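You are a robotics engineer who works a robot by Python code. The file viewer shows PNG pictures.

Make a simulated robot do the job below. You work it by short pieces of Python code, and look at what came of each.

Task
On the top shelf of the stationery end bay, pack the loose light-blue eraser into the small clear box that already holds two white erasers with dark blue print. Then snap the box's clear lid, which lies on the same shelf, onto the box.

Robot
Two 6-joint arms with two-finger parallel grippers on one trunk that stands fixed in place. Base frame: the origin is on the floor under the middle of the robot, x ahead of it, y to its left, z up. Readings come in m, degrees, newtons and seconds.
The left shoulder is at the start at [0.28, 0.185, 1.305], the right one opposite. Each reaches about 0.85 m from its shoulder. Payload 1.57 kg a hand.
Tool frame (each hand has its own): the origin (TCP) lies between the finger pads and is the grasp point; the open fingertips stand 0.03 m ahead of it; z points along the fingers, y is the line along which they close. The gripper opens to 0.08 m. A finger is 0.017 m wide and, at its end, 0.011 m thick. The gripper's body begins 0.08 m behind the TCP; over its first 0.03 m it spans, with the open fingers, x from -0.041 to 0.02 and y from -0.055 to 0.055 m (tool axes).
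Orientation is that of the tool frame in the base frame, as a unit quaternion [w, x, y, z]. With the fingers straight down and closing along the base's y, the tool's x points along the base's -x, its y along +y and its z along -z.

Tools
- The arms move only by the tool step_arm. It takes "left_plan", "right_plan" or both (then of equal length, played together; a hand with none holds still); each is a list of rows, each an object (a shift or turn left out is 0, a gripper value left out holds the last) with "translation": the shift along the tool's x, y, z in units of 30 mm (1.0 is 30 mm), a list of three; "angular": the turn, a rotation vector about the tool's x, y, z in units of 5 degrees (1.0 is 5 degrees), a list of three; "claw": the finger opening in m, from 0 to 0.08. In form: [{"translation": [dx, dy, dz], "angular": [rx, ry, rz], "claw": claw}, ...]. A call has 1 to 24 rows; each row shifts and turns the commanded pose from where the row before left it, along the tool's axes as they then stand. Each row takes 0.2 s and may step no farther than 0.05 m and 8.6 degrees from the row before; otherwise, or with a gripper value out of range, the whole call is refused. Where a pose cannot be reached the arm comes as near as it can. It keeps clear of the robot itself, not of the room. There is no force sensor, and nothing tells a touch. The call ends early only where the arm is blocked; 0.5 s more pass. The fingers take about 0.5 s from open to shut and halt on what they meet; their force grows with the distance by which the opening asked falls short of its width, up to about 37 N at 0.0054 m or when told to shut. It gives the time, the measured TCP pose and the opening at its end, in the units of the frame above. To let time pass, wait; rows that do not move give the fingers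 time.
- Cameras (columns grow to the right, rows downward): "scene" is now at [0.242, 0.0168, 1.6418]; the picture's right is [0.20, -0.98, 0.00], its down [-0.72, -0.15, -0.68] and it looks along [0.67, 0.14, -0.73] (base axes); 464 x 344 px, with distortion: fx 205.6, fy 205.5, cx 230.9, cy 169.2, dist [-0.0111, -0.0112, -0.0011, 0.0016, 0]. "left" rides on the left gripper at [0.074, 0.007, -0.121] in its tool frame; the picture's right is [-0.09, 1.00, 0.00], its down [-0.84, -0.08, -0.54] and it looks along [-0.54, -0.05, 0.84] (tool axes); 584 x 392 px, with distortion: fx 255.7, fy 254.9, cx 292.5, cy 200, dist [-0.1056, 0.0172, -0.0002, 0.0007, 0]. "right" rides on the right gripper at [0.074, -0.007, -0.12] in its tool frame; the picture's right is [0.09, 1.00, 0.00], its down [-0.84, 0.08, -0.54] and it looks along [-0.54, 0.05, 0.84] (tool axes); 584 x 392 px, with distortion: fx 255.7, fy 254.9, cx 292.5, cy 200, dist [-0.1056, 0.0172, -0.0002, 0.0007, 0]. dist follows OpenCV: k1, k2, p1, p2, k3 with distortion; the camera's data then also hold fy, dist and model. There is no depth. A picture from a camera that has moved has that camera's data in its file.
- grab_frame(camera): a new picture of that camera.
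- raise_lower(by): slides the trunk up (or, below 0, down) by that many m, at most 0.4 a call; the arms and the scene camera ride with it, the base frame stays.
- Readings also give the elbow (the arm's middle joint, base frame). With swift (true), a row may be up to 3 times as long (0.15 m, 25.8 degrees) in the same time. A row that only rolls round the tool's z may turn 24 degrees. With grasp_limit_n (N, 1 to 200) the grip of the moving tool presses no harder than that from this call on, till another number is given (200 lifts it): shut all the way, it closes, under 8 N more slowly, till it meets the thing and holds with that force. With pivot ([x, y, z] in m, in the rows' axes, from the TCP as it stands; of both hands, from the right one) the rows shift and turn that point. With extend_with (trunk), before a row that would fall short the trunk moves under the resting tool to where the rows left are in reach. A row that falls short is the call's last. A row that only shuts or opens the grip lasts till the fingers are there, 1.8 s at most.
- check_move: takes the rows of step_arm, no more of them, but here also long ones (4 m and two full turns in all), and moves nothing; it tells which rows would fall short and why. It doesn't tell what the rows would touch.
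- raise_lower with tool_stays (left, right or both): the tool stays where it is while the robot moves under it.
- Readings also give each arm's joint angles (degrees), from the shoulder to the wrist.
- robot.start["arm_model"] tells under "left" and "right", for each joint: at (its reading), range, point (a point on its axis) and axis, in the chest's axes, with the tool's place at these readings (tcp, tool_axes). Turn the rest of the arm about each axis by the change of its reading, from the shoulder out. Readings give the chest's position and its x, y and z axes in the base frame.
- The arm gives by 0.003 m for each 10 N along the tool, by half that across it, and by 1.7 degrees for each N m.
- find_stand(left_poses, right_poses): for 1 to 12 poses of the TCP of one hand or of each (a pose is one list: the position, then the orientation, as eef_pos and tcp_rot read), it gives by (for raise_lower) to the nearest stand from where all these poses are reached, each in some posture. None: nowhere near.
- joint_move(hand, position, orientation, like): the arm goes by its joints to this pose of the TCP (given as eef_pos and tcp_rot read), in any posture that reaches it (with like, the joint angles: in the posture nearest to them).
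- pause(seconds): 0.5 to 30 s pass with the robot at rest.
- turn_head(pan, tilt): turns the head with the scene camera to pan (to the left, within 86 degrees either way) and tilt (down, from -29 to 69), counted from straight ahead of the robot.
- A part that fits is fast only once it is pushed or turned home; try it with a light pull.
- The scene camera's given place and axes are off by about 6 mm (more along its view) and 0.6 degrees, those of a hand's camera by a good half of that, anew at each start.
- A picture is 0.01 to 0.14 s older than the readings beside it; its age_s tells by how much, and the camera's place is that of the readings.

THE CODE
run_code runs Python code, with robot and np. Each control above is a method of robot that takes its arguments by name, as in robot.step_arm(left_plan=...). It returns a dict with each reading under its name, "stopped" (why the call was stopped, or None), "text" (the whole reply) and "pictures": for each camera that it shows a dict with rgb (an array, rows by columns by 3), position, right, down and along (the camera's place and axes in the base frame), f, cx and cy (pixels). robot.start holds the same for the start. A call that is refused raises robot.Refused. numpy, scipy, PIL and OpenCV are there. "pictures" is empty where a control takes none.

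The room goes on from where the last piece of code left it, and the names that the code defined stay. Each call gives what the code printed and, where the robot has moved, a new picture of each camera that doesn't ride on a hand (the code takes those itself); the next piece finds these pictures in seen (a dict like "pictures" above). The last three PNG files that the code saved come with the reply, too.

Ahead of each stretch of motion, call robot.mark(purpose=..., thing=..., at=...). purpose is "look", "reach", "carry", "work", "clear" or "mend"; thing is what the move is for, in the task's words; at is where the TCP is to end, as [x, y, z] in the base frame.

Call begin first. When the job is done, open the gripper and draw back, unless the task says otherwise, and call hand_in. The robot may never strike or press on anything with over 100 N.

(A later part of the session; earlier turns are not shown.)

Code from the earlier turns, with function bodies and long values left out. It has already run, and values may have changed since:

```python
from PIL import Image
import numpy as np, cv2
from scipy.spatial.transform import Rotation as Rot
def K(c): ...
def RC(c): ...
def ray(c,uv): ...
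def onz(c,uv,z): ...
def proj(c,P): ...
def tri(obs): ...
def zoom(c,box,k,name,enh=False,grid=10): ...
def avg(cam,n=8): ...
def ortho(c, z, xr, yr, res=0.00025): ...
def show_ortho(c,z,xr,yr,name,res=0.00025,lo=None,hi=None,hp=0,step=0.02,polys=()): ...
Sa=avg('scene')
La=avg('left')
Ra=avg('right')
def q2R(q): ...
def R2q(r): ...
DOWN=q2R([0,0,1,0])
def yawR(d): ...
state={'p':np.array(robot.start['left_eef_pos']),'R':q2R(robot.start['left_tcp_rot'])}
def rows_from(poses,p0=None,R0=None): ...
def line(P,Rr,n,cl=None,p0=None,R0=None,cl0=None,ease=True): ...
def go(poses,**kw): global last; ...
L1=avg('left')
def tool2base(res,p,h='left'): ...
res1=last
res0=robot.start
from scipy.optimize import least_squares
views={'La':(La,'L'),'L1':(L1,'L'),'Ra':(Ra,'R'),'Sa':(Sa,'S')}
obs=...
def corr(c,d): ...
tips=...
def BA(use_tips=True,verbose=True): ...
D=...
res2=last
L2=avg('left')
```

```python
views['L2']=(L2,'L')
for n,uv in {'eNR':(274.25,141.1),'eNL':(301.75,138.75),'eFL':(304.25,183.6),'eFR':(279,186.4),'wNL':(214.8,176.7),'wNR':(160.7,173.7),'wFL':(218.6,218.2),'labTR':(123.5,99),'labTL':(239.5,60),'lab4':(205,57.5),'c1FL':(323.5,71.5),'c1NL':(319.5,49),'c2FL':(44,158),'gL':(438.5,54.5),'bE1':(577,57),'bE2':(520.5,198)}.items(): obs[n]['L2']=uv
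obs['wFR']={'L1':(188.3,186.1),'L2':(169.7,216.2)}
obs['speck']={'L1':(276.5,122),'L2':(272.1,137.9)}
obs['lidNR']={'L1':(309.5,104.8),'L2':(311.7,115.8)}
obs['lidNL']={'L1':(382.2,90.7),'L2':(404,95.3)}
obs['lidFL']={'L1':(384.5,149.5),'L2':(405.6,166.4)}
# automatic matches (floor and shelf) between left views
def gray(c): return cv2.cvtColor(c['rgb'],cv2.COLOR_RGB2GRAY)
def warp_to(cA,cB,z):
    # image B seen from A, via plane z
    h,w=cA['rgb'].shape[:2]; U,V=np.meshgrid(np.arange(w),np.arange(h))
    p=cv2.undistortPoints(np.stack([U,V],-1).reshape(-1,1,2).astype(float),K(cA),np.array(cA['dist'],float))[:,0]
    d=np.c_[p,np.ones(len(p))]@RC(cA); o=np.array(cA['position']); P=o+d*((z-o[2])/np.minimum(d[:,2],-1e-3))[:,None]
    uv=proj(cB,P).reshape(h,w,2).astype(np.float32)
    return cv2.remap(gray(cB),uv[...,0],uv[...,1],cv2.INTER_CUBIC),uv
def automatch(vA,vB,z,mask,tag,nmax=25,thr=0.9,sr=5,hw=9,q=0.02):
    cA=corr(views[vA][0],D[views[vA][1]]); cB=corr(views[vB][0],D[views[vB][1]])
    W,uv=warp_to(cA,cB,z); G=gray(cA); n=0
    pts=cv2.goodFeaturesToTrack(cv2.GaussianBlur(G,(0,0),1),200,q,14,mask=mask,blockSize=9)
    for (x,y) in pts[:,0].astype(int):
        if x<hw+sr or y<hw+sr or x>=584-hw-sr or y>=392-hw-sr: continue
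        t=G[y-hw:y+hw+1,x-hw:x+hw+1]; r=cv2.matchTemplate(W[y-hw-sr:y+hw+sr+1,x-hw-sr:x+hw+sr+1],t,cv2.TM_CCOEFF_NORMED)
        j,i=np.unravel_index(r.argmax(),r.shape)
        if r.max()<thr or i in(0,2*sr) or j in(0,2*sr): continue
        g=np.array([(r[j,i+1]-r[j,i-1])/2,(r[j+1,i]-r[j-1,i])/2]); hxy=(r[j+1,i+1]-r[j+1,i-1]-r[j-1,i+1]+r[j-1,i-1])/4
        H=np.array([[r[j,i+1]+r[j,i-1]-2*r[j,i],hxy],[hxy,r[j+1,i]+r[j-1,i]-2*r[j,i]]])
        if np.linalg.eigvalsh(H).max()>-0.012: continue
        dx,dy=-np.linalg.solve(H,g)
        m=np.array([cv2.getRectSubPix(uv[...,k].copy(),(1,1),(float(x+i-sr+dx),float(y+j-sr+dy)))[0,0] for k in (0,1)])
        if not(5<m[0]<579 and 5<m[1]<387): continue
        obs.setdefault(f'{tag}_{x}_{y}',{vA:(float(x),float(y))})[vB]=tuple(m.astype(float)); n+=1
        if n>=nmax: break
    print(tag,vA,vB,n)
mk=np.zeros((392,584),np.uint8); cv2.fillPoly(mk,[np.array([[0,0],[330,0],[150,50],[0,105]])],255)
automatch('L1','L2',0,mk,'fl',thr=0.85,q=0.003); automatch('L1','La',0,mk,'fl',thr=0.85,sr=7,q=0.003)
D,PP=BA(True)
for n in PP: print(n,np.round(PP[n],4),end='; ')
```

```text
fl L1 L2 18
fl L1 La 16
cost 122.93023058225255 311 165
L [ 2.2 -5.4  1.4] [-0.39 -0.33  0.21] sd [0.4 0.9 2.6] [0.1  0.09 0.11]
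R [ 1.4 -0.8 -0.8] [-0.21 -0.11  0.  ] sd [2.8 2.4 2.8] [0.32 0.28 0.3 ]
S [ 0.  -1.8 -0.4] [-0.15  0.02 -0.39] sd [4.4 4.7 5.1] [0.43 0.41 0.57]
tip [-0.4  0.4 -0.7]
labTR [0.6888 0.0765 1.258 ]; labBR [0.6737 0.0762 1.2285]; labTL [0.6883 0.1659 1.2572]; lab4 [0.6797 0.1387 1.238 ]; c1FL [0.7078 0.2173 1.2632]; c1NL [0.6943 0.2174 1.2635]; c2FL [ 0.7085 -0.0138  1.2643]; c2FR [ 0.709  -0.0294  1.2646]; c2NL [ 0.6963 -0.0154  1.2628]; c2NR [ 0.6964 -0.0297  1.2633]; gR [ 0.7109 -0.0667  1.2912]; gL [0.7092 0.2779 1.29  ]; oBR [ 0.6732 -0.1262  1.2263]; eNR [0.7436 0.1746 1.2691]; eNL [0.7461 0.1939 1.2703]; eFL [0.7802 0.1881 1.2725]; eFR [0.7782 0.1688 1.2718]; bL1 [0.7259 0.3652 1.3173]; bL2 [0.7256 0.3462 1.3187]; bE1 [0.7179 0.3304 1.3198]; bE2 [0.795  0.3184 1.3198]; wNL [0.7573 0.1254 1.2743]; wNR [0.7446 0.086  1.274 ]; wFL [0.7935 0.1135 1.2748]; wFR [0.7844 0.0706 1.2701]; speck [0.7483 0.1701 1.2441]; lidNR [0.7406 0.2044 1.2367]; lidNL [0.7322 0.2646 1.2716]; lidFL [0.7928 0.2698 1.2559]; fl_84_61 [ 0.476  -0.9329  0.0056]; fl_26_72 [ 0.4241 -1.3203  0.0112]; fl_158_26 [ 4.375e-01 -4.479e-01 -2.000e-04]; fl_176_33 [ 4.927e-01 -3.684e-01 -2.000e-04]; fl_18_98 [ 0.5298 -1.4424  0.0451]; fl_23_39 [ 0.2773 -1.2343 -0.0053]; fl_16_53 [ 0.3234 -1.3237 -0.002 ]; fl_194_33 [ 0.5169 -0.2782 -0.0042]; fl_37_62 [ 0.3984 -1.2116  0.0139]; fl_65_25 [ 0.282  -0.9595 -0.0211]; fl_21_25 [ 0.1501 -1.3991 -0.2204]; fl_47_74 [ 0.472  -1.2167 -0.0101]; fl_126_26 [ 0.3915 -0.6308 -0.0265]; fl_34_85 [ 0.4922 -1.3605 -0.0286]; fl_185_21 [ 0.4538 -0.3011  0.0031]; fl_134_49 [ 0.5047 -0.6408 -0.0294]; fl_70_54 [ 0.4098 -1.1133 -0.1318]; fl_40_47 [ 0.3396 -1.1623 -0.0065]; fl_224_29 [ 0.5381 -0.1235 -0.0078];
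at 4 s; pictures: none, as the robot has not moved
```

```python
import time
tips+= [('L2',res2,0.03,1,-1,(262.3,170.3))]
level=[['eNR','eNL','eFL','eFR'],['wNL','wNR','wFL','wFR'],['c1FL','c1NL','c2FL','c2FR','c2NL','c2NR'],['gL','gR'],['labTR','labTL']]
def pj(c,P):
    q=(np.atleast_2d(P)-np.array(c['position']))@np.array([c['right'],c['down'],c['along']]).T; x=q[:,0]/q[:,2]; y=q[:,1]/q[:,2]; r2=x*x+y*y
    k1,k2,p1,p2,k3=c['dist']; f=1+k1*r2+k2*r2**2+k3*r2**3
    return np.c_[(x*f+2*p1*x*y+p2*(r2+2*x*x))*c['f']+c['cx'],(y*f+p1*(r2+2*y*y)+2*p2*x*y)*c['fy']+c['cy']]
def BA2(use_tips=True,pr=True):
    names=list(obs); ix={n:i for i,n in enumerate(names)}; vs=list(views)
    P0=[onz(views[list(obs[n])[0]][0],list(obs[n].values())[0],0) if n.startswith('fl') else tri([(views[v][0],uv) for v,uv in obs[n].items()])[0] for n in names]
    ov={v:([ix[n] for n in names if v in obs[n]],np.array([obs[n][v] for n in names if v in obs[n]])) for v in vs}
    nv=len(vs); o=21+6*nv; fl=[ix[n] for n in names if n.startswith('fl')]
    def cams(x):
        D={'L':x[:6],'R':x[6:12],'S':x[12:18]}
        return D,{v:corr(views[v][0],D[views[v][1]]+x[21+6*i:27+6*i]) for i,v in enumerate(vs)}
    def f(x):
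        D,C=cams(x)
        r=[x[:3]/0.003,x[3:6]/np.radians(.35),x[6:9]/0.003,x[9:12]/np.radians(.35),x[12:15]/0.006,x[15:18]/np.radians(.6),x[18:21]/np.array([0.001,0.0015,0.001]),(x[21:o].reshape(-1,6)/np.r_[[0.0005]*3,[np.radians(.08)]*3]).ravel()]
        P=x[o:].reshape(-1,3)
        for v in vs:
            if len(ov[v][0]): r.append(((pj(C[v],P[ov[v][0]])-ov[v][1])/(0.4 if views[v][1]=='L' else 0.7)).ravel())
        r.append(P[fl,2]/0.002)
        for g in level: z=P[[ix[n] for n in g],2]; r.append((z-z.mean())/0.0003)
        if use_tips:
            for v,rs,w,sx,sy,uv in tips: r.append((pj(corr(views[v][0],D['L']),tool2base(rs,[sx*(0.0085+x[18]),sy*(w/2+x[19]),0.03+x[20]]))[0]-uv)/0.6)
        return np.concatenate(r)
    s=least_squares(f,np.r_[np.zeros(o),np.ravel(P0)],x_scale=0.01,loss='soft_l1',max_nfev=60); x=s.x
    sd=np.sqrt(np.diag(np.linalg.pinv(s.jac.T@s.jac)))
    D,C=cams(x)
    if pr:
        print('cost',s.cost,len(s.fun),len(x))
        for k,i in (('L',0),('R',6),('S',12)): print(k,np.round(x[i:i+3]*1000,1),np.round(np.degrees(x[i+3:i+6]),2),'sd',np.round(sd[i:i+3]*1000,1),np.round(np.degrees(sd[i+3:i+6]),2))
        print('tip',np.round(x[18:21]*1000,1))
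        for i,v in enumerate(vs): print(v,np.round(x[21+6*i:24+6*i]*1000,1),np.round(np.degrees(x[24+6*i:27+6*i]),2))
    return D,C,dict(zip(names,x[o:].reshape(-1,3)))
for k in ('lidNR','lidNL','lidFL','speck'): obs.pop(k)
D,C,PP=BA2()
for n in PP:
    if not n.startswith('fl'): print(n,np.round(PP[n],4),end='; ')
```

```text
cost 85.81740019135509 364 183
L [ 2.  -6.1 -1.8] [-0.17 -0.43  0.04] sd [0.5 0.8 2.8] [0.17 0.15 0.17]
R [ 3.8 -0.5 -1.4] [-0.21 -0.24 -0.09] sd [3.9 2.4 3.1] [0.32 0.36 0.3 ]
S [-1.  -3.1  0.1] [-0.26  0.09 -0.47] sd [4.5 5.1 5.1] [0.47 0.42 0.59]
tip [-0.1  1.4  0.1]
La [ 0.1  0.1 -0. ] [ 0.04 -0.01 -0.05]
L1 [-0.2 -0.8 -0.2] [-0.   -0.04  0.05]
Ra [ 0.1 -0.  -0. ] [-0.01 -0.01 -0.  ]
Sa [-0. -0.  0.] [-0.    0.   -0.01]
L2 [0.  0.6 0.3] [-0.03  0.05  0.03]
labTR [0.6869 0.0783 1.2619]; labBR [0.6717 0.0779 1.2321]; labTL [0.6868 0.1669 1.2619]; lab4 [0.6784 0.1399 1.2423]; c1FL [0.7063 0.2177 1.2668]; c1NL [0.693  0.2178 1.2668]; c2FL [ 0.7067 -0.0128  1.2668]; c2FR [ 0.7068 -0.0283  1.2668]; c2NL [ 0.6939 -0.0127  1.2667]; c2NR [ 0.694  -0.0272  1.2667]; gR [ 0.7085 -0.0653  1.2935]; gL [0.7078 0.2779 1.2935]; oBR [ 0.6711 -0.1237  1.229 ]; eNR [0.7407 0.1757 1.2756]; eNL [0.7438 0.1944 1.2756]; eFL [0.7784 0.1886 1.2758]; eFR [0.7759 0.1695 1.2758]; bL1 [0.7235 0.3648 1.3211]; bL2 [0.7231 0.3461 1.3222]; bE1 [0.7166 0.3306 1.3227]; bE2 [0.7931 0.318  1.3236]; wNL [0.7549 0.1267 1.2789]; wNR [0.7423 0.0879 1.2788]; wFL [0.791  0.1146 1.2789]; wFR [0.7794 0.0755 1.2789];
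at 4 s; pictures: none, as the robot has not moved
```

```python
def zp(box,k,pts): return [(box[0]+x/k-.5,box[1]+y/k-.5) for x,y in pts]
rim={'L2':{'-b':zp((130,125),9,[(78,555),(112,690),(145,815),(183,935)]),'-a':zp((130,125),9,[(150,509),(195,508),(275,517),(700,541)]),'+a':zp((130,125),9,[(270,993),(390,1004),(540,1013),(710,1024)]),'+b':zp((130,125),9,[(797,597),(810,700),(824,870)])},
'L1':{'-b':zp((155,125),11,[(139,360),(148,435),(171,605),(192,720)]),'-a':zp((155,125),11,[(200,303),(300,303),(720,343)]),'+a':zp((155,125),11,[(305,831),(430,840),(540,850),(660,862)]),'+b':zp((155,125),11,[(853,460),(864,685)])},
'Ra':{'+b':[(443,221),(433,231.5)]},'Sa':{'+b':[(231,117.8),(229,121.5)],'+a':[(241,115.8),(242.8,116)]}}
def fitrect(E,x0,zfix=None):
    def f(x):
        z=x[5] if zfix is None else zfix; r=[]; ca,sa=np.cos(x[2]),np.sin(x[2])
        for v in E:
            for e,pts in E[v].items():
                for uv in pts:
                    p=onz(C[v],uv,z)[:2]-x[:2]; a=ca*p[0]+sa*p[1]; b=-sa*p[0]+ca*p[1]; sg=1 if e[0]=='+' else -1
                    r.append(((a-sg*x[3]/2) if e[1]=='a' else (b-sg*x[4]/2))*1000*(1 if v[0]=='L' else 0.35))
        return np.array(r)
    s=least_squares(f,x0,x_scale=0.01); x=s.x
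    if zfix is not None: x[5]=zfix
    print('c',np.round(x[:2],4),'yaw',round(np.degrees(x[2]),1),'dims',np.round(x[3:5]*1000,1),'z',round(x[5],4),'rms',np.round(np.sqrt(np.mean(s.fun**2)),2)); return x
def rectpts(x,grow=0,z=None):
    ca,sa=np.cos(x[2]),np.sin(x[2]); return np.array([[x[0]+ca*a*(x[3]/2+grow)-sa*b*(x[4]/2+grow),x[1]+sa*a*(x[3]/2+grow)+ca*b*(x[4]/2+grow),x[5] if z is None else z] for a,b in((1,1),(1,-1),(-1,-1),(-1,1))])
box=fitrect(rim,[0.77,0.1,-0.3,0.05,0.06,1.3])
fitrect({k:rim[k] for k in('L1','L2')},[0.77,0.1,-0.3,0.05,0.06,1.3])
for z in (1.295,1.30,1.305): fitrect(rim,[0.77,0.1,-0.3,0.05,0.06,1.3],z)
show_ortho(C['L2'],box[5],(0.72,0.82),(0.05,0.16),'a.png',res=0.0001,lo=60,hi=240,step=0.01,polys=[rectpts(box)])
show_ortho(C['L2'],1.264,(0.72,0.82),(0.05,0.28),'b.png',res=0.00015,hp=8,step=0.01)
show_ortho(C['L1'],1.264,(0.72,0.82),(0.05,0.28),'c.png',res=0.00015,hp=8,step=0.01)
# finger profile in plane x=+0.0085
Rt=q2R(res2['left_tcp_rot']); pt=np.array(res2['left_eef_pos'])
for uv in zp((255,80),8,[(530,680),(585,690),(612,760),(632,860),(655,912),(708,915),(730,1000),(778,1115)]):
    o,d=ray(C['L2'],uv); o=Rt.inv().apply(o-pt); d=Rt.inv().apply(d); q=o+d*(0.0085-o[0])/d[0]; print(np.round([(q[1]-0.0147)*1000,q[2]*1000],1),end=' ')
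```

```text
c [0.7677 0.0999] yaw -18.2 dims [47.7 56.1] z 1.2965 rms 0.41
c [0.7673 0.1005] yaw -18.3 dims [47.5 55.8] z 1.2974 rms 0.19
c [0.7685 0.099 ] yaw -18.2 dims [48.2 56.7] z 1.295 rms 0.48
c [0.7659 0.1018] yaw -18.1 dims [46.7 54.6] z 1.3 rms 0.7
c [0.7633 0.1046] yaw -18.0 dims [45.3 52.5] z 1.305 rms 1.43
[ 5.7 33.5] [ 9.9 30.8] [10.4 18.3] [9.8 3.2] [10.3 -3.9] [13.6 -4.7] [ 13.3 -14.8] [ 13.9 -26.7]
at 4 s; pictures: a.png, b.png, c.png
```

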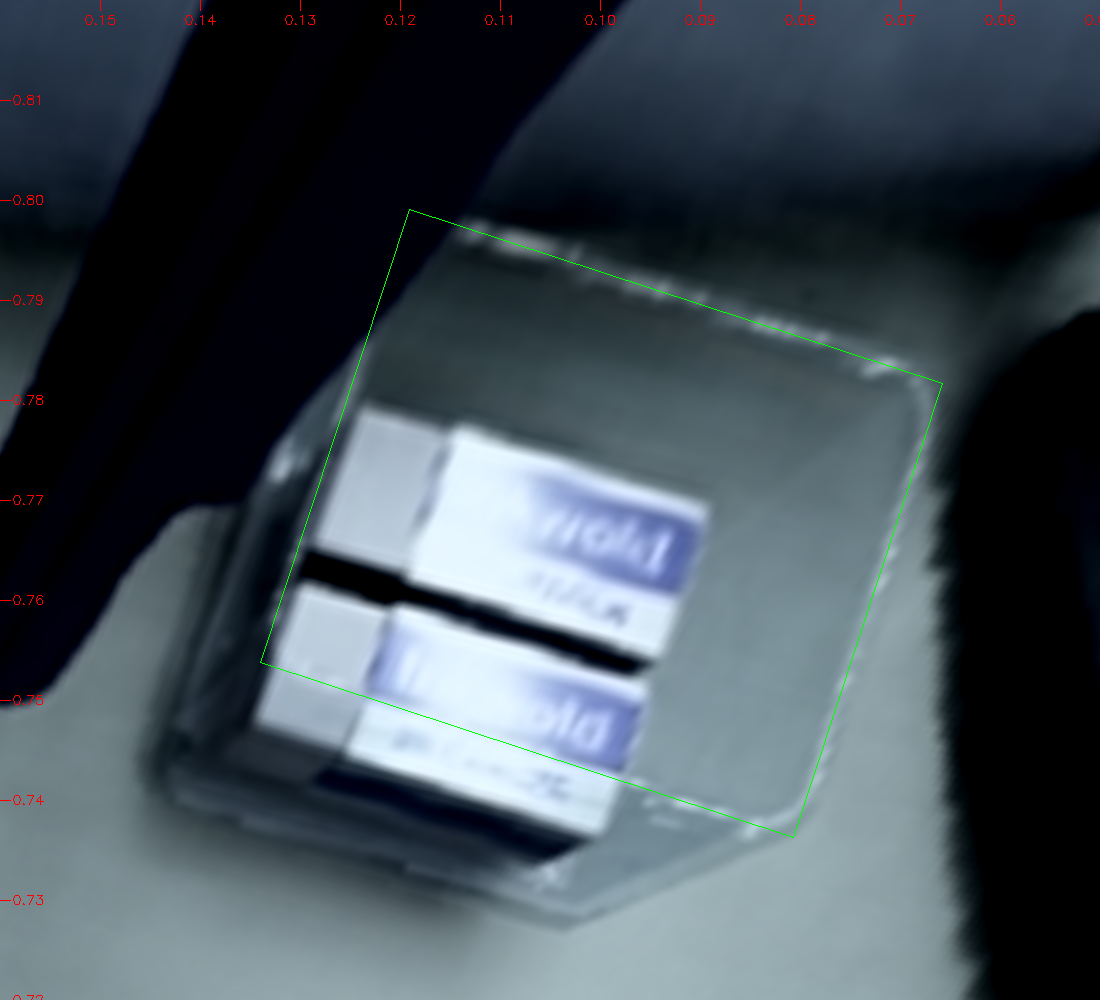

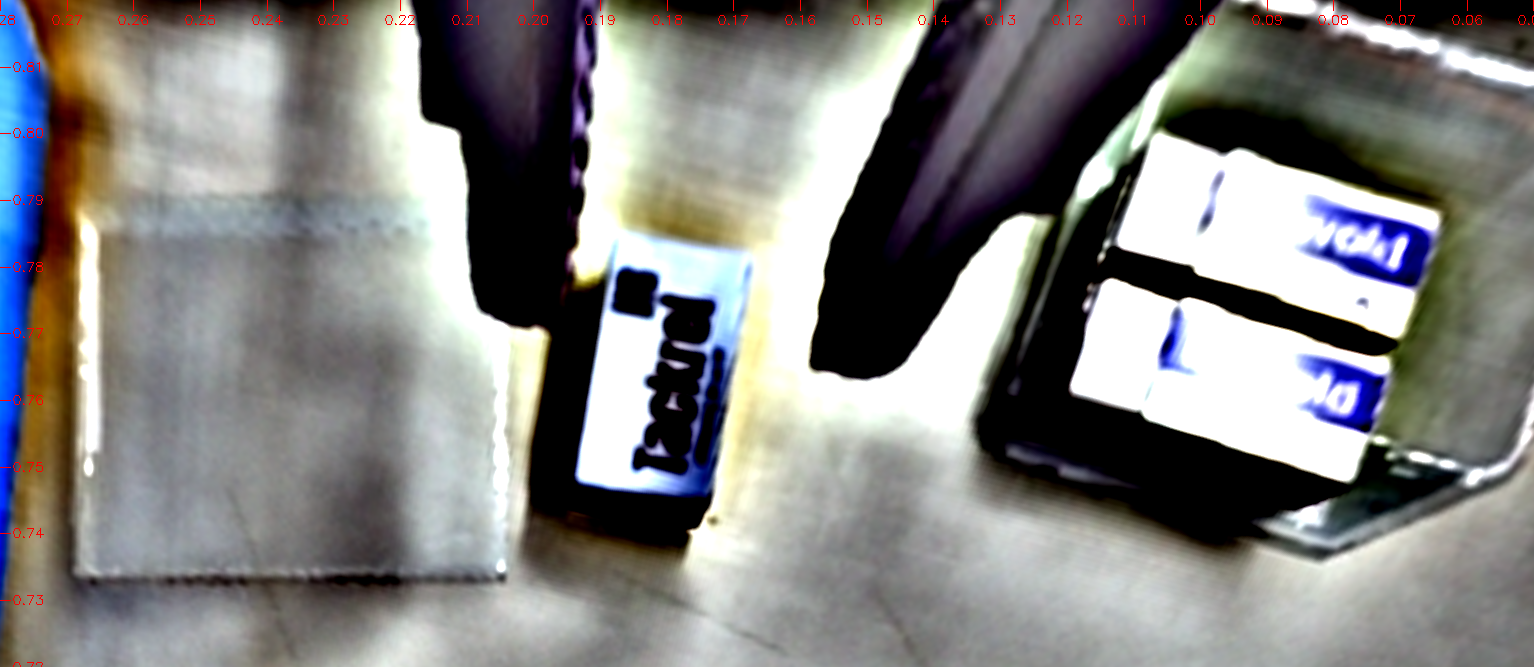

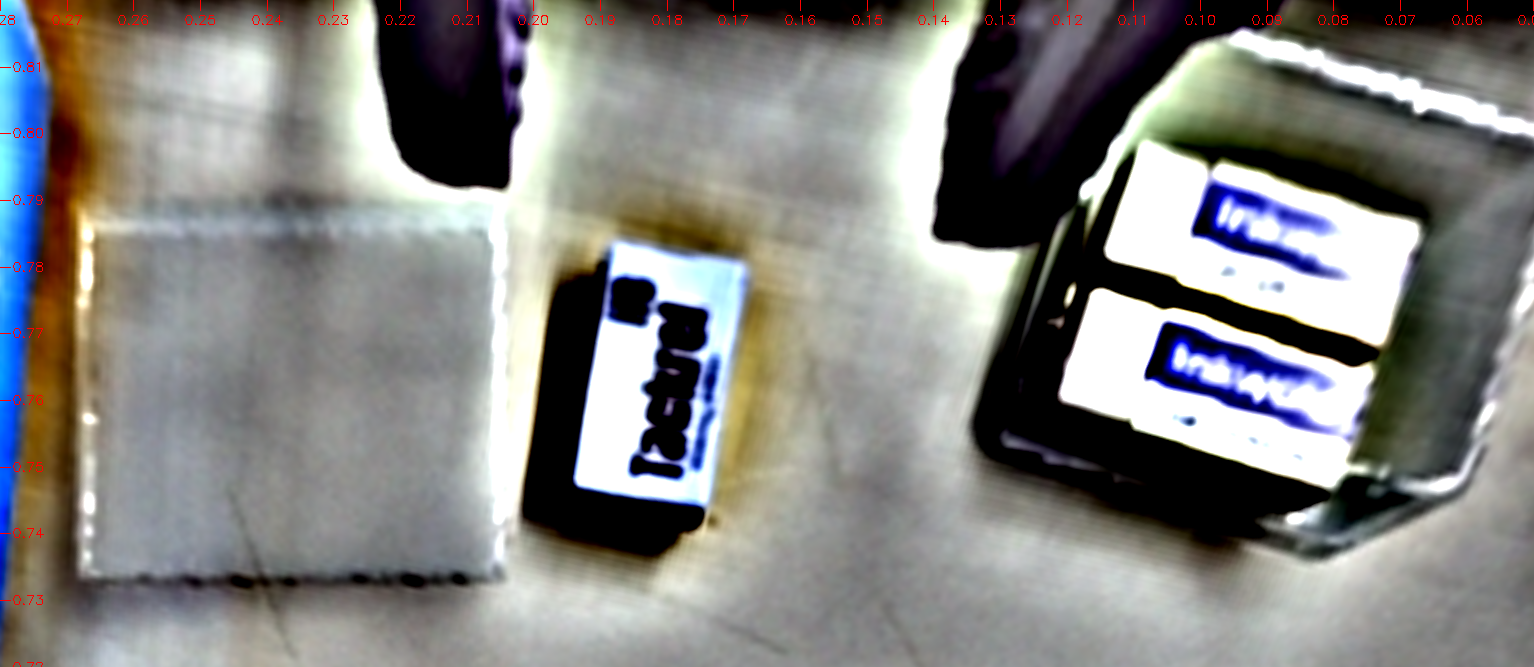

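```python
ye=-9.7
robot.mark(purpose='reach',thing='light-blue eraser',at=[0.7657,0.1787,1.2985])
ps=line((0.7657,0.1787,1.314),yawR(ye),2,cl=0.026,ease=False)
ps+=line((0.7657,0.1787,1.2985),yawR(ye),3,cl=0.026,p0=ps[-1][0],R0=ps[-1][1])
go(ps); res3=last
L3=avg('left')
zoom(L3,(220,110,400,250),7,'a.png',enh=(3,99.5));
```

```text
stopped None pos [0.7668 0.1785 1.2998] err mm [ 1.1 -0.2  1.3] rot err [-0.11  0.01  0.18] w 0.0255 j [-0.7, 30.4, 0.0, 75.8, 0.1, 73.9, -8.8] chest [0.2795, 0.0005, 1.3052] t 5.3
at 5 s; pictures: scene, a.png
```

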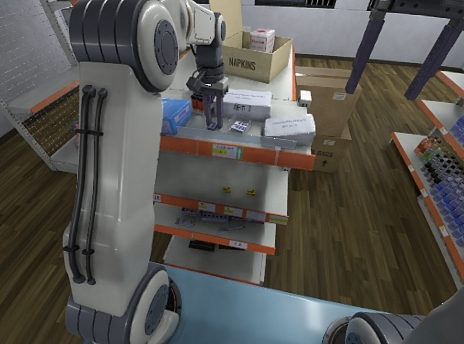

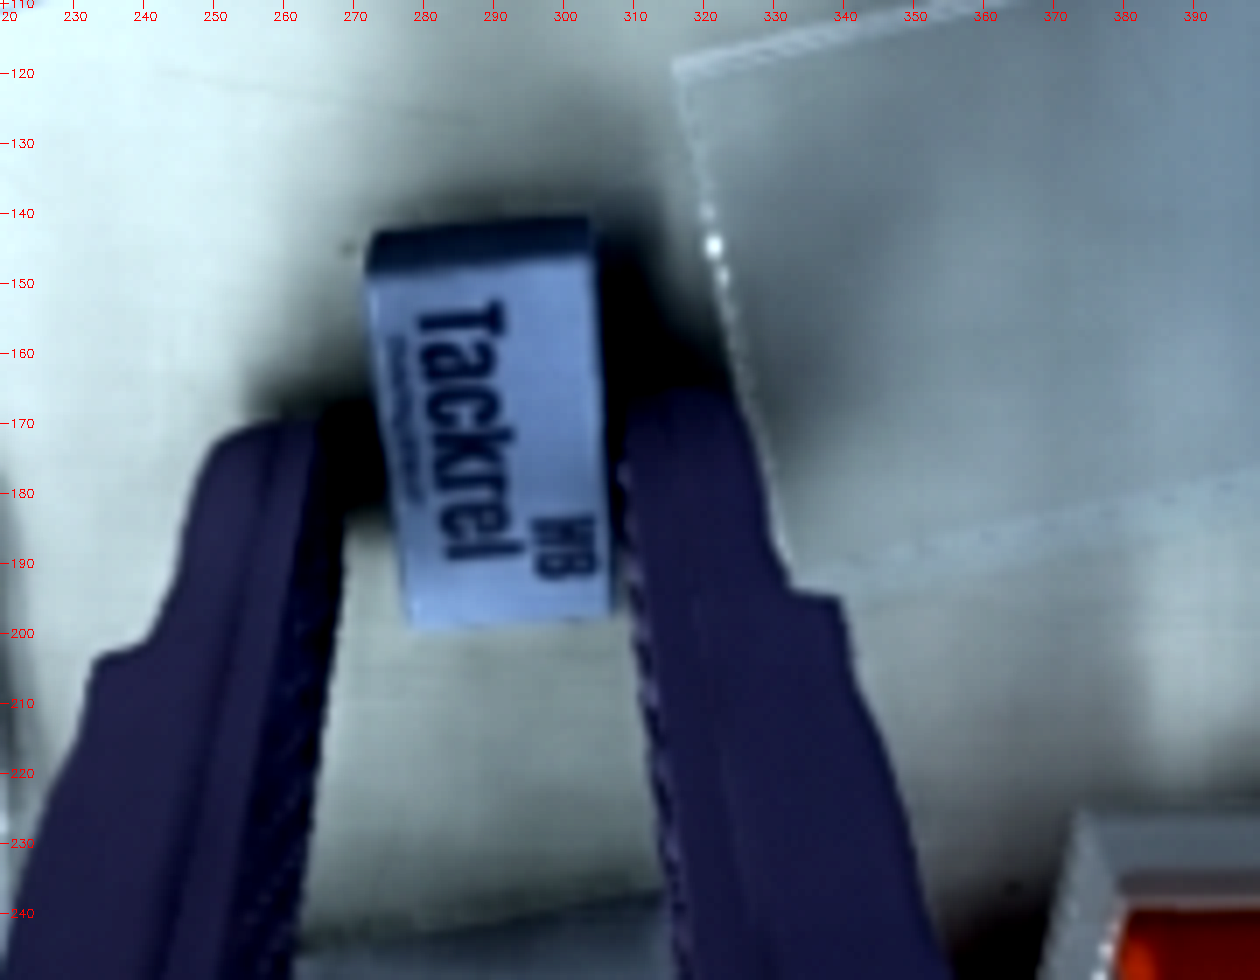

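```python
robot.mark(purpose='reach',thing='light-blue eraser',at=[0.7657,0.1787,1.2985])
go([(state['p'],state['R'],0.0)],grasp_limit_n=15); res4=last
L4=avg('left')
zoom(L4,(220,110,400,250),7,'a.png',enh=(3,99.5));zoom(L3,(300,80,450,215),9,'b.png',enh=(10,99.5));zoom(L3,(110,140,260,280),8,'c.png',enh=(3,99.5));
```

```text
stopped None pos [0.7661 0.1776 1.2982] err mm [ 0.4 -1.1 -0.3] rot err [ 0.02  0.23 -0.17] w 0.0194 j [-0.8, 30.5, 0.0, 75.6, 0.0, 74.1, -9.1] chest [0.2794, 0.0005, 1.3052] t 6.0
at 6 s; pictures: scene, a.png, b.png, c.png
```

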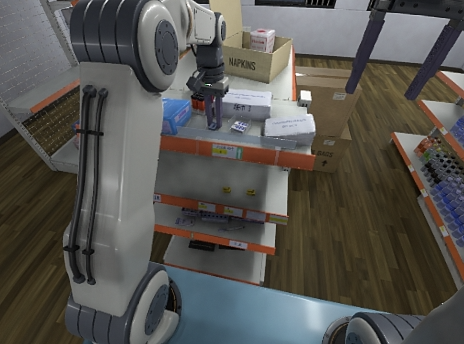

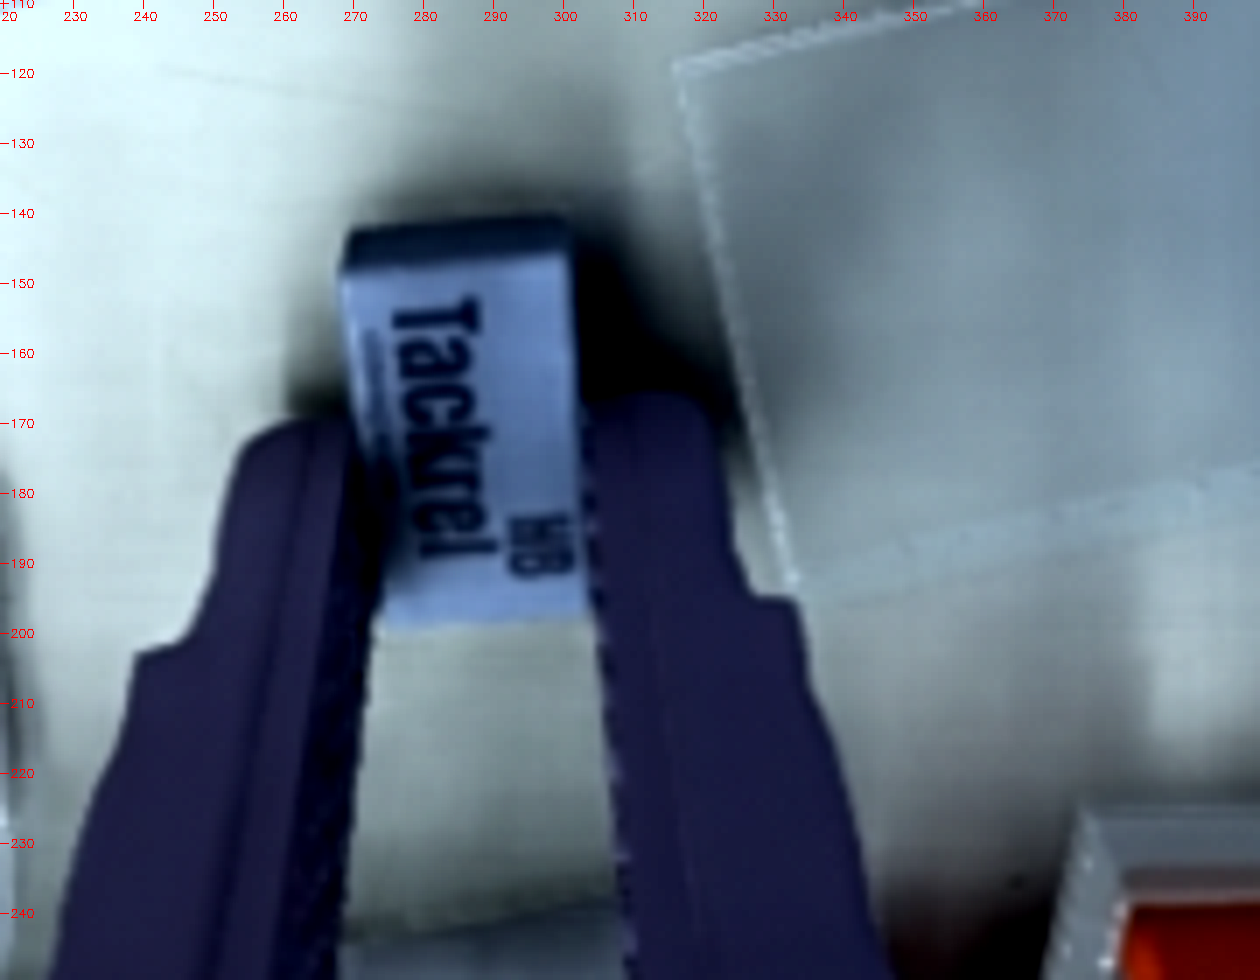

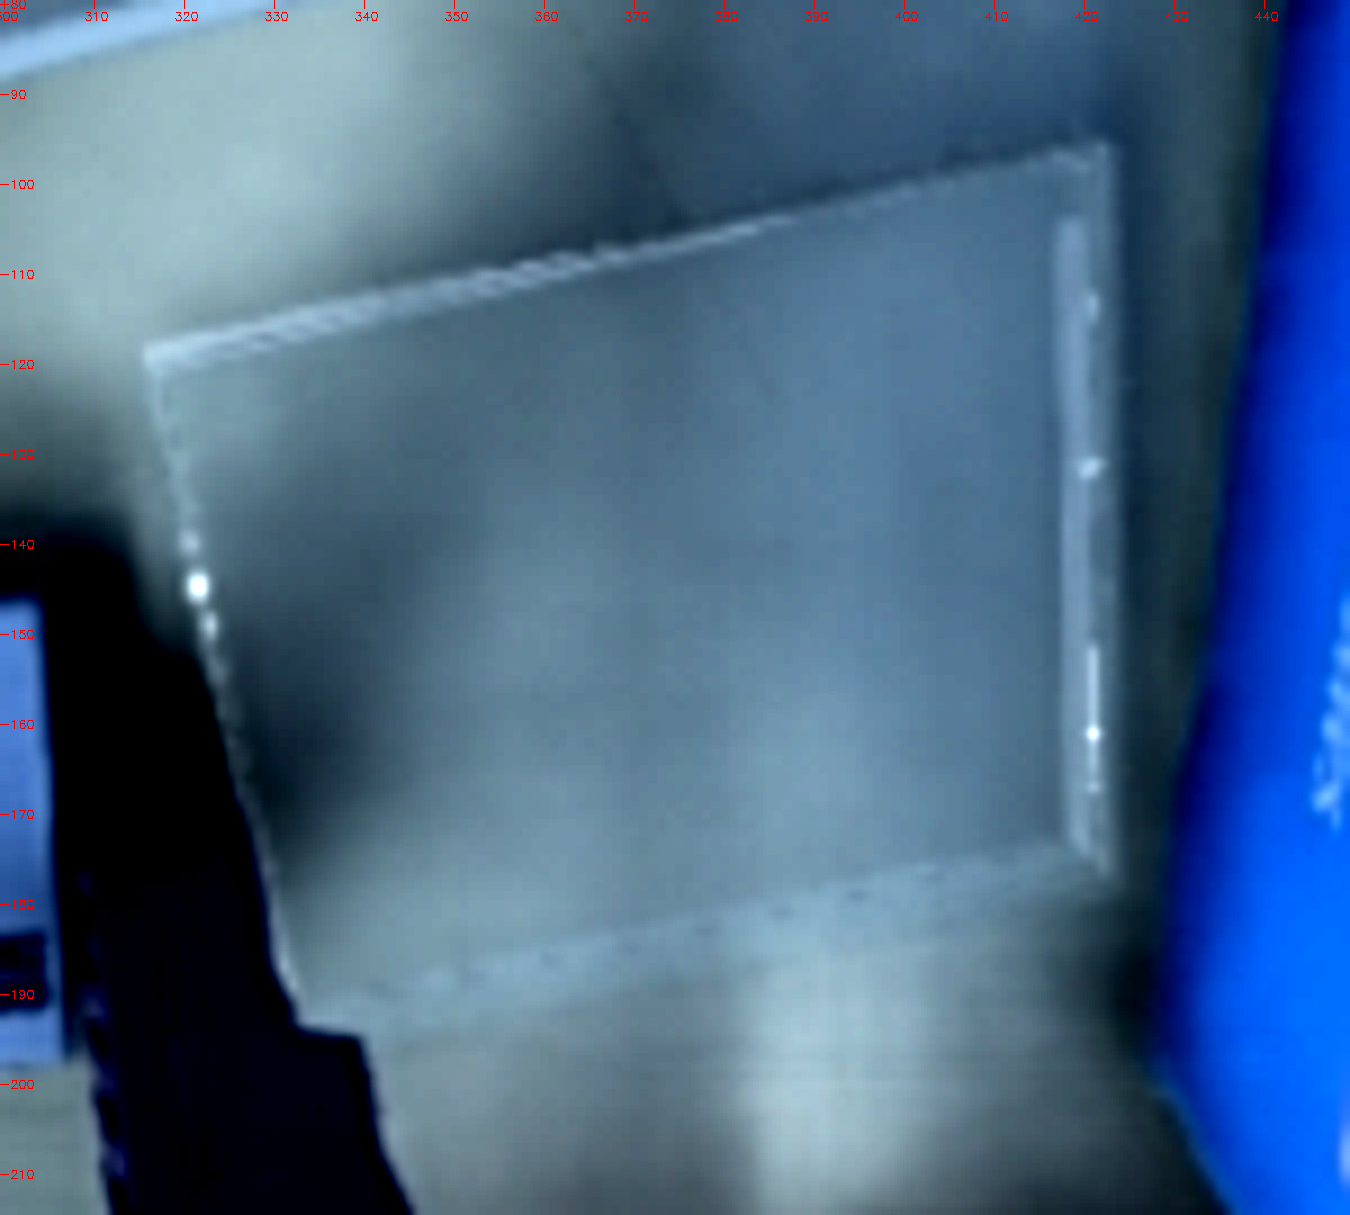

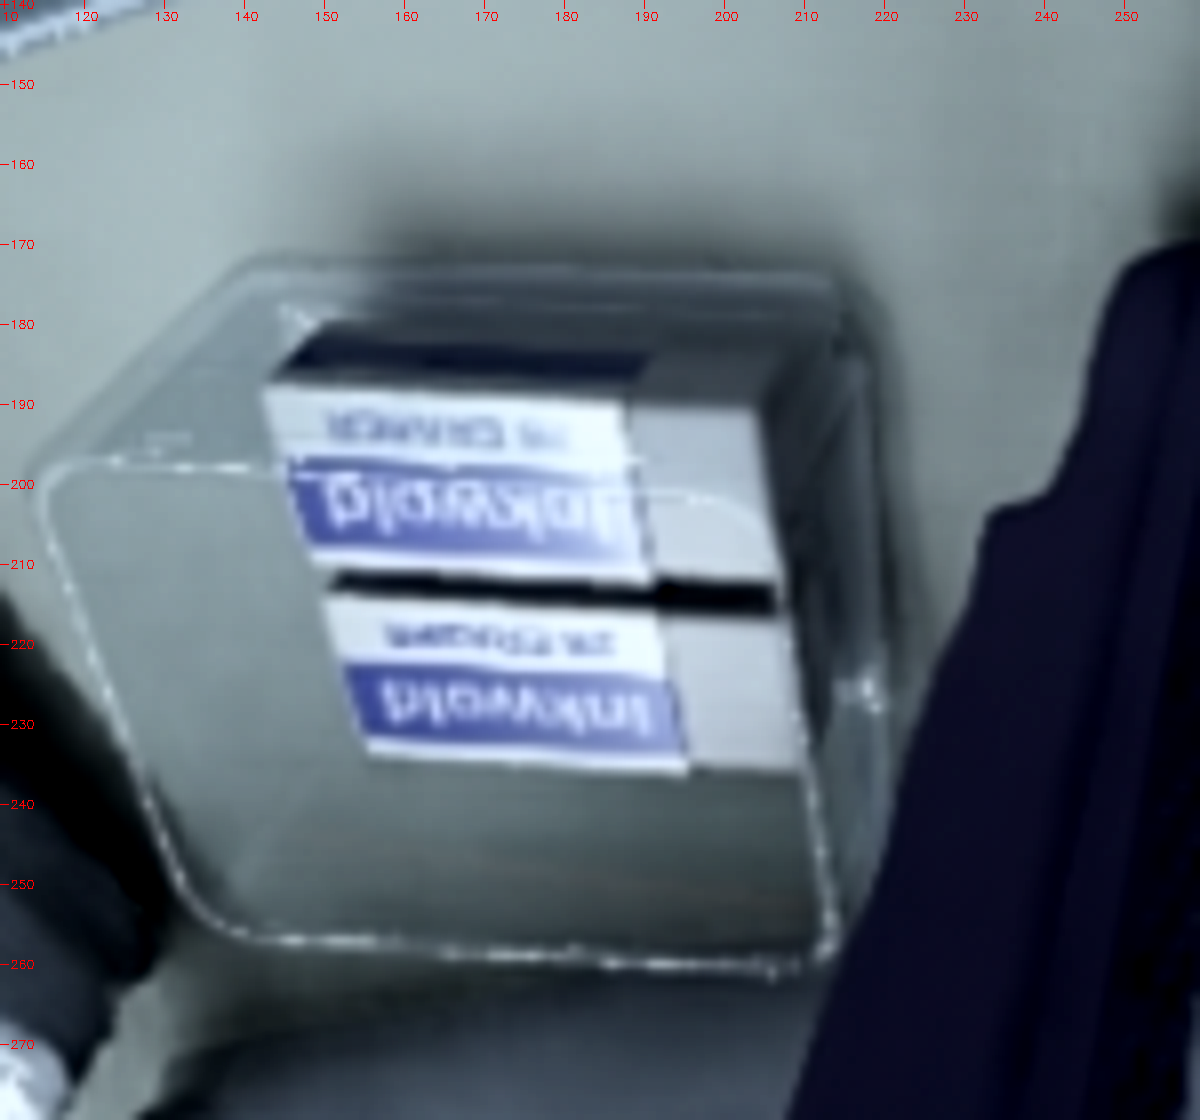

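```python
# camera pose from a given tool pose
Rt=q2R(res2['left_tcp_rot']); camR=RC(L2)@Rt.as_matrix(); camP=Rt.inv().apply(L2['position']-np.array(res2['left_eef_pos']))
print(camP,camR)
def cam_at(c,P,Rr,d=None):
    o=dict(c); o['position']=np.array(P)+Rr.apply(camP); o['right'],o['down'],o['along']=camR@Rr.as_matrix().T
    return o if d is None else corr(o,d)
c4=cam_at(L4,state['p'],state['R'],D['L']); cmd4=(state['p'].copy(),state['R'])
E=np.array([onz(c4,uv,1.2756) for uv in zp((220,110),7,[(569,252),(338,274),(590,620),(380,632)])])
Et=state['R'].inv().apply(E-state['p']); print(np.round(Et*1000,1)); eoff=Et.mean(0); print(eoff)
rim['L3']={'-b':zp((110,140),8,[(45,510),(70,605),(93,662),(147,805),(172,868)]),'-a':zp((110,140),8,[(118,461),(180,466),(230,469),(300,475),(520,488),(690,497)]),'+a':zp((110,140),8,[(300,940),(370,943),(455,951),(530,956),(610,963),(680,965)]),'+b':zp((110,140),8,[(790,645),(799,715),(812,795),(821,852),(829,915)])}
C['L3']=cam_at(L3,state['p'],state['R'],D['L'])
box=fitrect(rim,[0.77,0.1,-0.3,0.05,0.06,1.3])
yb=np.degrees(box[2]); Rb=yawR(yb)
tgt=np.array([box[0],box[1],0])-Rb.apply([eoff[0],eoff[1],0]); tgt[2]=1.345; print(tgt)
from scipy.interpolate import CubicSpline
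def bez(pts,R1,n,cl=None,rs=(0,1),ease=0.5):
    pts=[state['p']]+[np.array(p,float) for p in pts]; r=state['R']; rv=(r.inv()*R1).as_rotvec(); out=[]
    for i in range(1,n+1):
        t=i/n; u=(1-ease)*t+ease*(3*t*t-2*t**3); Q=list(pts)
        while len(Q)>1: Q=[a*(1-u)+b*u for a,b in zip(Q[:-1],Q[1:])]
        w=np.clip((t-rs[0])/(rs[1]-rs[0]),0,1)
        out.append((Q[0],r*Rot.from_rotvec(rv*w),cl(t) if callable(cl) else cl))
    return out
p=state['p']
ps=bez([p+[0,0,0.06],[p[0],p[1]-0.005,1.362],[tgt[0],tgt[1]+0.005,1.362],tgt],Rb,9,rs=(0.25,0.9))
for q in ps: print(np.round(q[0],4))
robot.mark(purpose='carry',thing='light-blue eraser',at=[float(tgt[0]),float(tgt[1]),1.314])
go(ps); res5=last; cmd5=(state['p'].copy(),state['R'])
L5=avg('left'); c5=cam_at(L5,*cmd5,D['L'])
zoom(L5,(210,105,370,245),8,'a.png',enh=(3,99.5))
show_ortho(c5,box[5],(0.72,0.82),(0.05,0.16),'b.png',res=0.0001,lo=60,hi=240,step=0.01,polys=[rectpts(box),Rb.apply(Et[[0,1,3,2]])+tgt]);
```

```text
[ 0.07432077  0.00491659 -0.12052178] [[-9.07306346e-02  9.95875336e-01  5.17000193e-04]
 [-8.37877842e-01 -7.60554356e-02 -5.40533341e-01]
 [-5.38264502e-01 -4.94761161e-02  8.41322435e-01]]
[[ 27.1   8.5  22.9]
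 [ 26.9 -10.9  22.9]
 [ -9.1   7.9  22.9]
 [ -8.7 -11.8  22.9]]
[ 0.00906774 -0.00159245  0.0229    ]
c [0.7664 0.0994] yaw -18.6 dims [47.8 55.8] z 1.2968 rms 1.06
[0.77553096 0.09800476 1.345     ]
[0.7657 0.1785 1.3142]
[0.7659 0.1767 1.3311]
[0.7665 0.1712 1.3449]
[0.7678 0.1603 1.3536]
[0.7699 0.1444 1.3574]
[0.7722 0.1263 1.3571]
[0.7741 0.1109 1.354 ]
[0.7752 0.1013 1.3494]
[0.7755 0.098  1.345 ]
stopped None pos [0.7746 0.0979 1.346 ] err mm [-0.9 -0.1  1. ] rot err [-0.09  0.13 -0.16] w 0.0194 j [-9.9, 33.1, 0.0, 61.8, 0.1, 85.1, -8.8] chest [0.2794, 0.0005, 1.3052] t 8.3
at 8 s; pictures: scene, a.png, b.png
```

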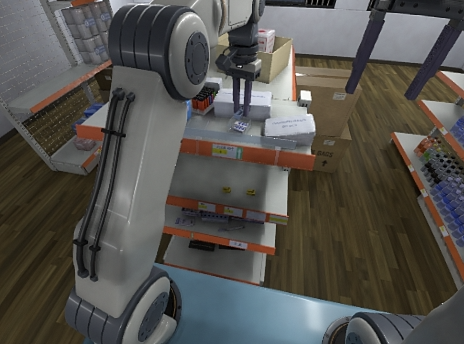

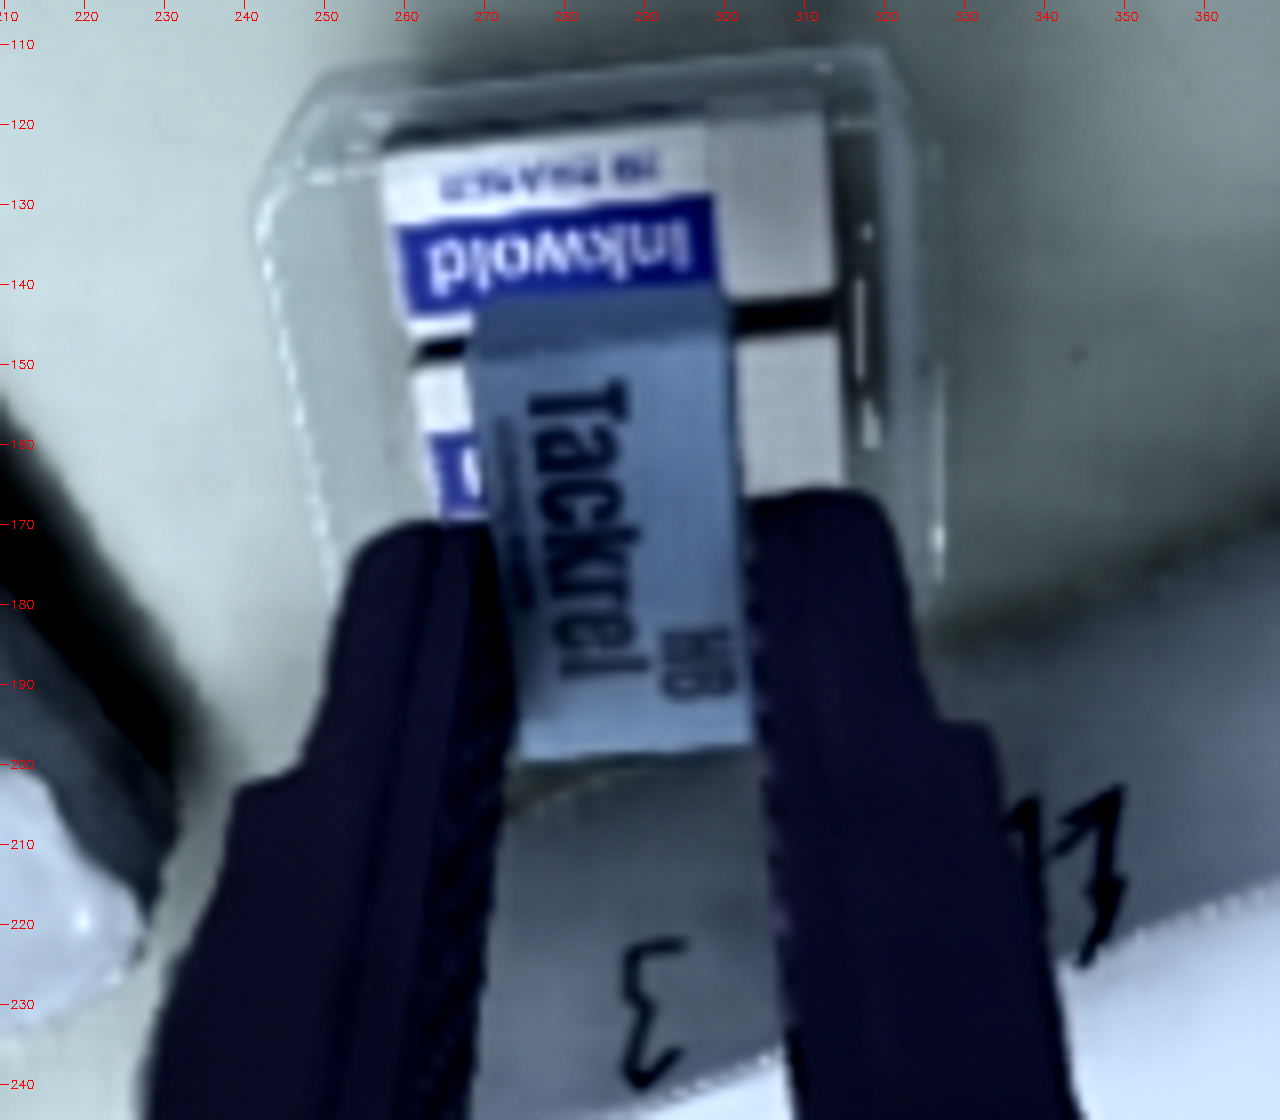

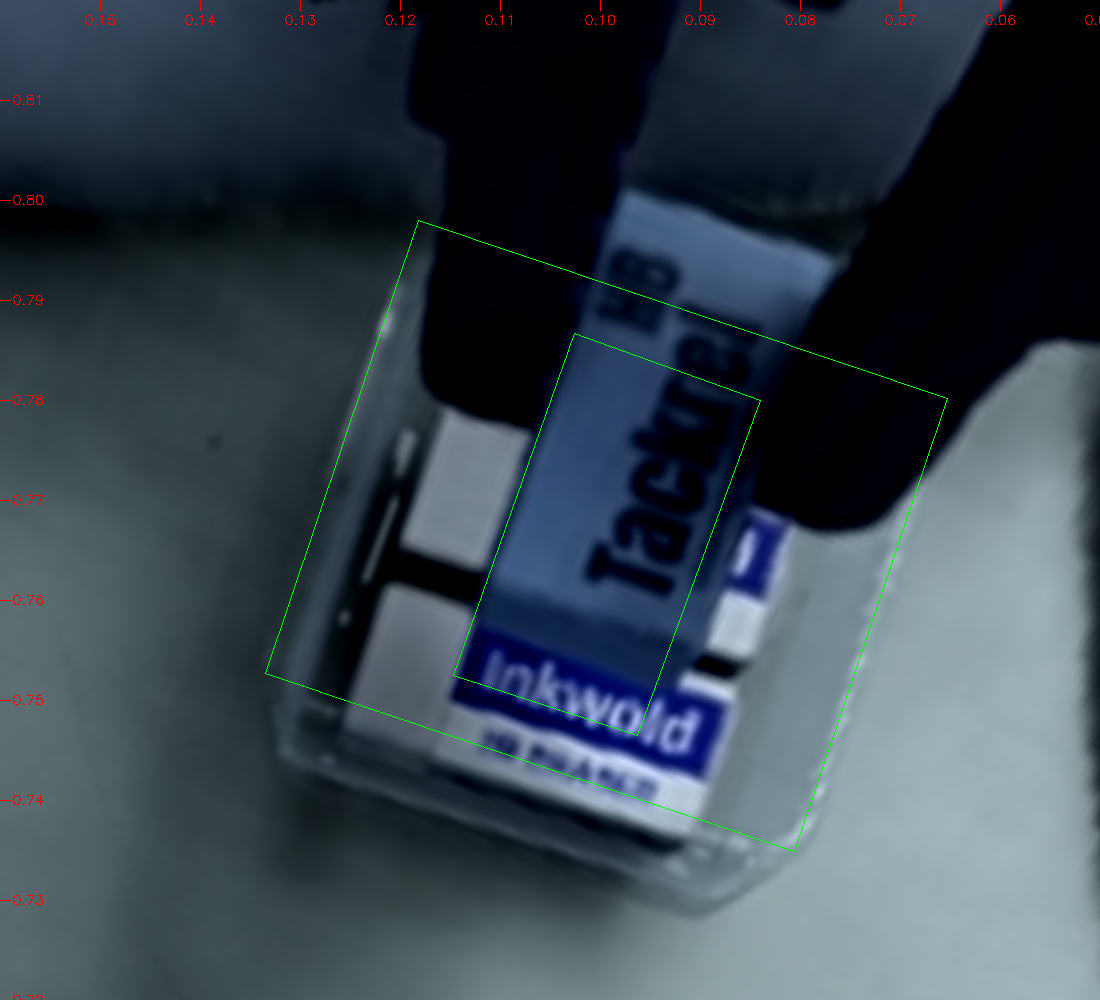

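```python
cmds={'La':(np.array(res0['left_eef_pos']),DOWN),'L1':(np.array([0.76,0.18,1.375]),yawR(-7)),'L2':(np.array([0.762,0.1815,1.325]),yawR(-9)),'L3':cmd4,'L4':cmd4,'L5':cmd5}
for n,c,r in (('La',La,res0),('L1',L1,res1),('L2',L2,res2),('L3',L3,res3),('L4',L4,res4),('L5',L5,res5)):
    Rt=q2R(r['left_tcp_rot']); P,Rc=cmds[n]
    print(n,'vs read',np.round(1000*Rt.inv().apply(c['position']-np.array(r['left_eef_pos'])),1),'vs cmd',np.round(1000*Rc.inv().apply(c['position']-P),1),'along(cmd)',np.round(Rc.inv().apply(c['along']),4),np.round(Rc.inv().apply(c['right']),4))
g=robot.grab_frame(camera='left'); print(g['text']); print(g['pictures']['left']['position'],L5['position'],res5['left_eef_pos'])
```

```text
La vs read [  73.1    6.6 -121.2] vs cmd [  73.1    6.6 -121.2] along(cmd) [-0.5396 -0.0511  0.8404] [-0.0921  0.9957  0.0014]
L1 vs read [  72.4    7.7 -121.4] vs cmd [  72.5    7.2 -120. ] along(cmd) [-0.5397 -0.0515  0.8403] [-0.093   0.9956  0.0014]
L2 vs read [  74.3    4.9 -120.5] vs cmd [  72.9    5.8 -120.6] along(cmd) [-0.5383 -0.0517  0.8411] [-0.0918  0.9957  0.0025]
L3 vs read [  73.7    6.2 -118.7] vs cmd [  72.6    6.2 -120. ] along(cmd) [-0.5376 -0.0485  0.8419] [-0.0875  0.9962  0.0015]
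L4 vs read [  73.2    7.4 -121.2] vs cmd [  72.1    6.6 -121.2] along(cmd) [-0.5352 -0.0527  0.843 ] [-0.0966  0.9953  0.001 ]
L5 vs read [  72.6    7.4 -119.6] vs cmd [  73.3    7.5 -120.7] along(cmd) [-0.5394 -0.0525  0.8404] [-0.0951  0.9955  0.0012]
taken
[0.7085 0.1285 1.4657] [0.7085 0.1285 1.4657] [0.7746, 0.0979, 1.346]
at 8 s; pictures: none, as the robot has not moved
```

```python
P=np.array([tgt[0]+0.0003,tgt[1]+0.0002,1.313])
robot.mark(purpose='carry',thing='light-blue eraser',at=P.tolist())
go(line(P,Rb,5)); res6=last; cmd6=(state['p'].copy(),state['R'])
L6=avg('left')
zoom(L6,(210,105,370,245),8,'a.png',enh=(3,99.5));
```

```text
stopped None pos [0.7764 0.0988 1.3138] err mm [0.6 0.6 0.8] rot err [-0.09  0.13 -0.16] w 0.0194 j [-10.0, 33.6, 0.0, 67.3, 0.1, 79.1, -8.7] chest [0.2794, 0.0005, 1.3052] t 9.6
at 10 s; pictures: scene, a.png
```

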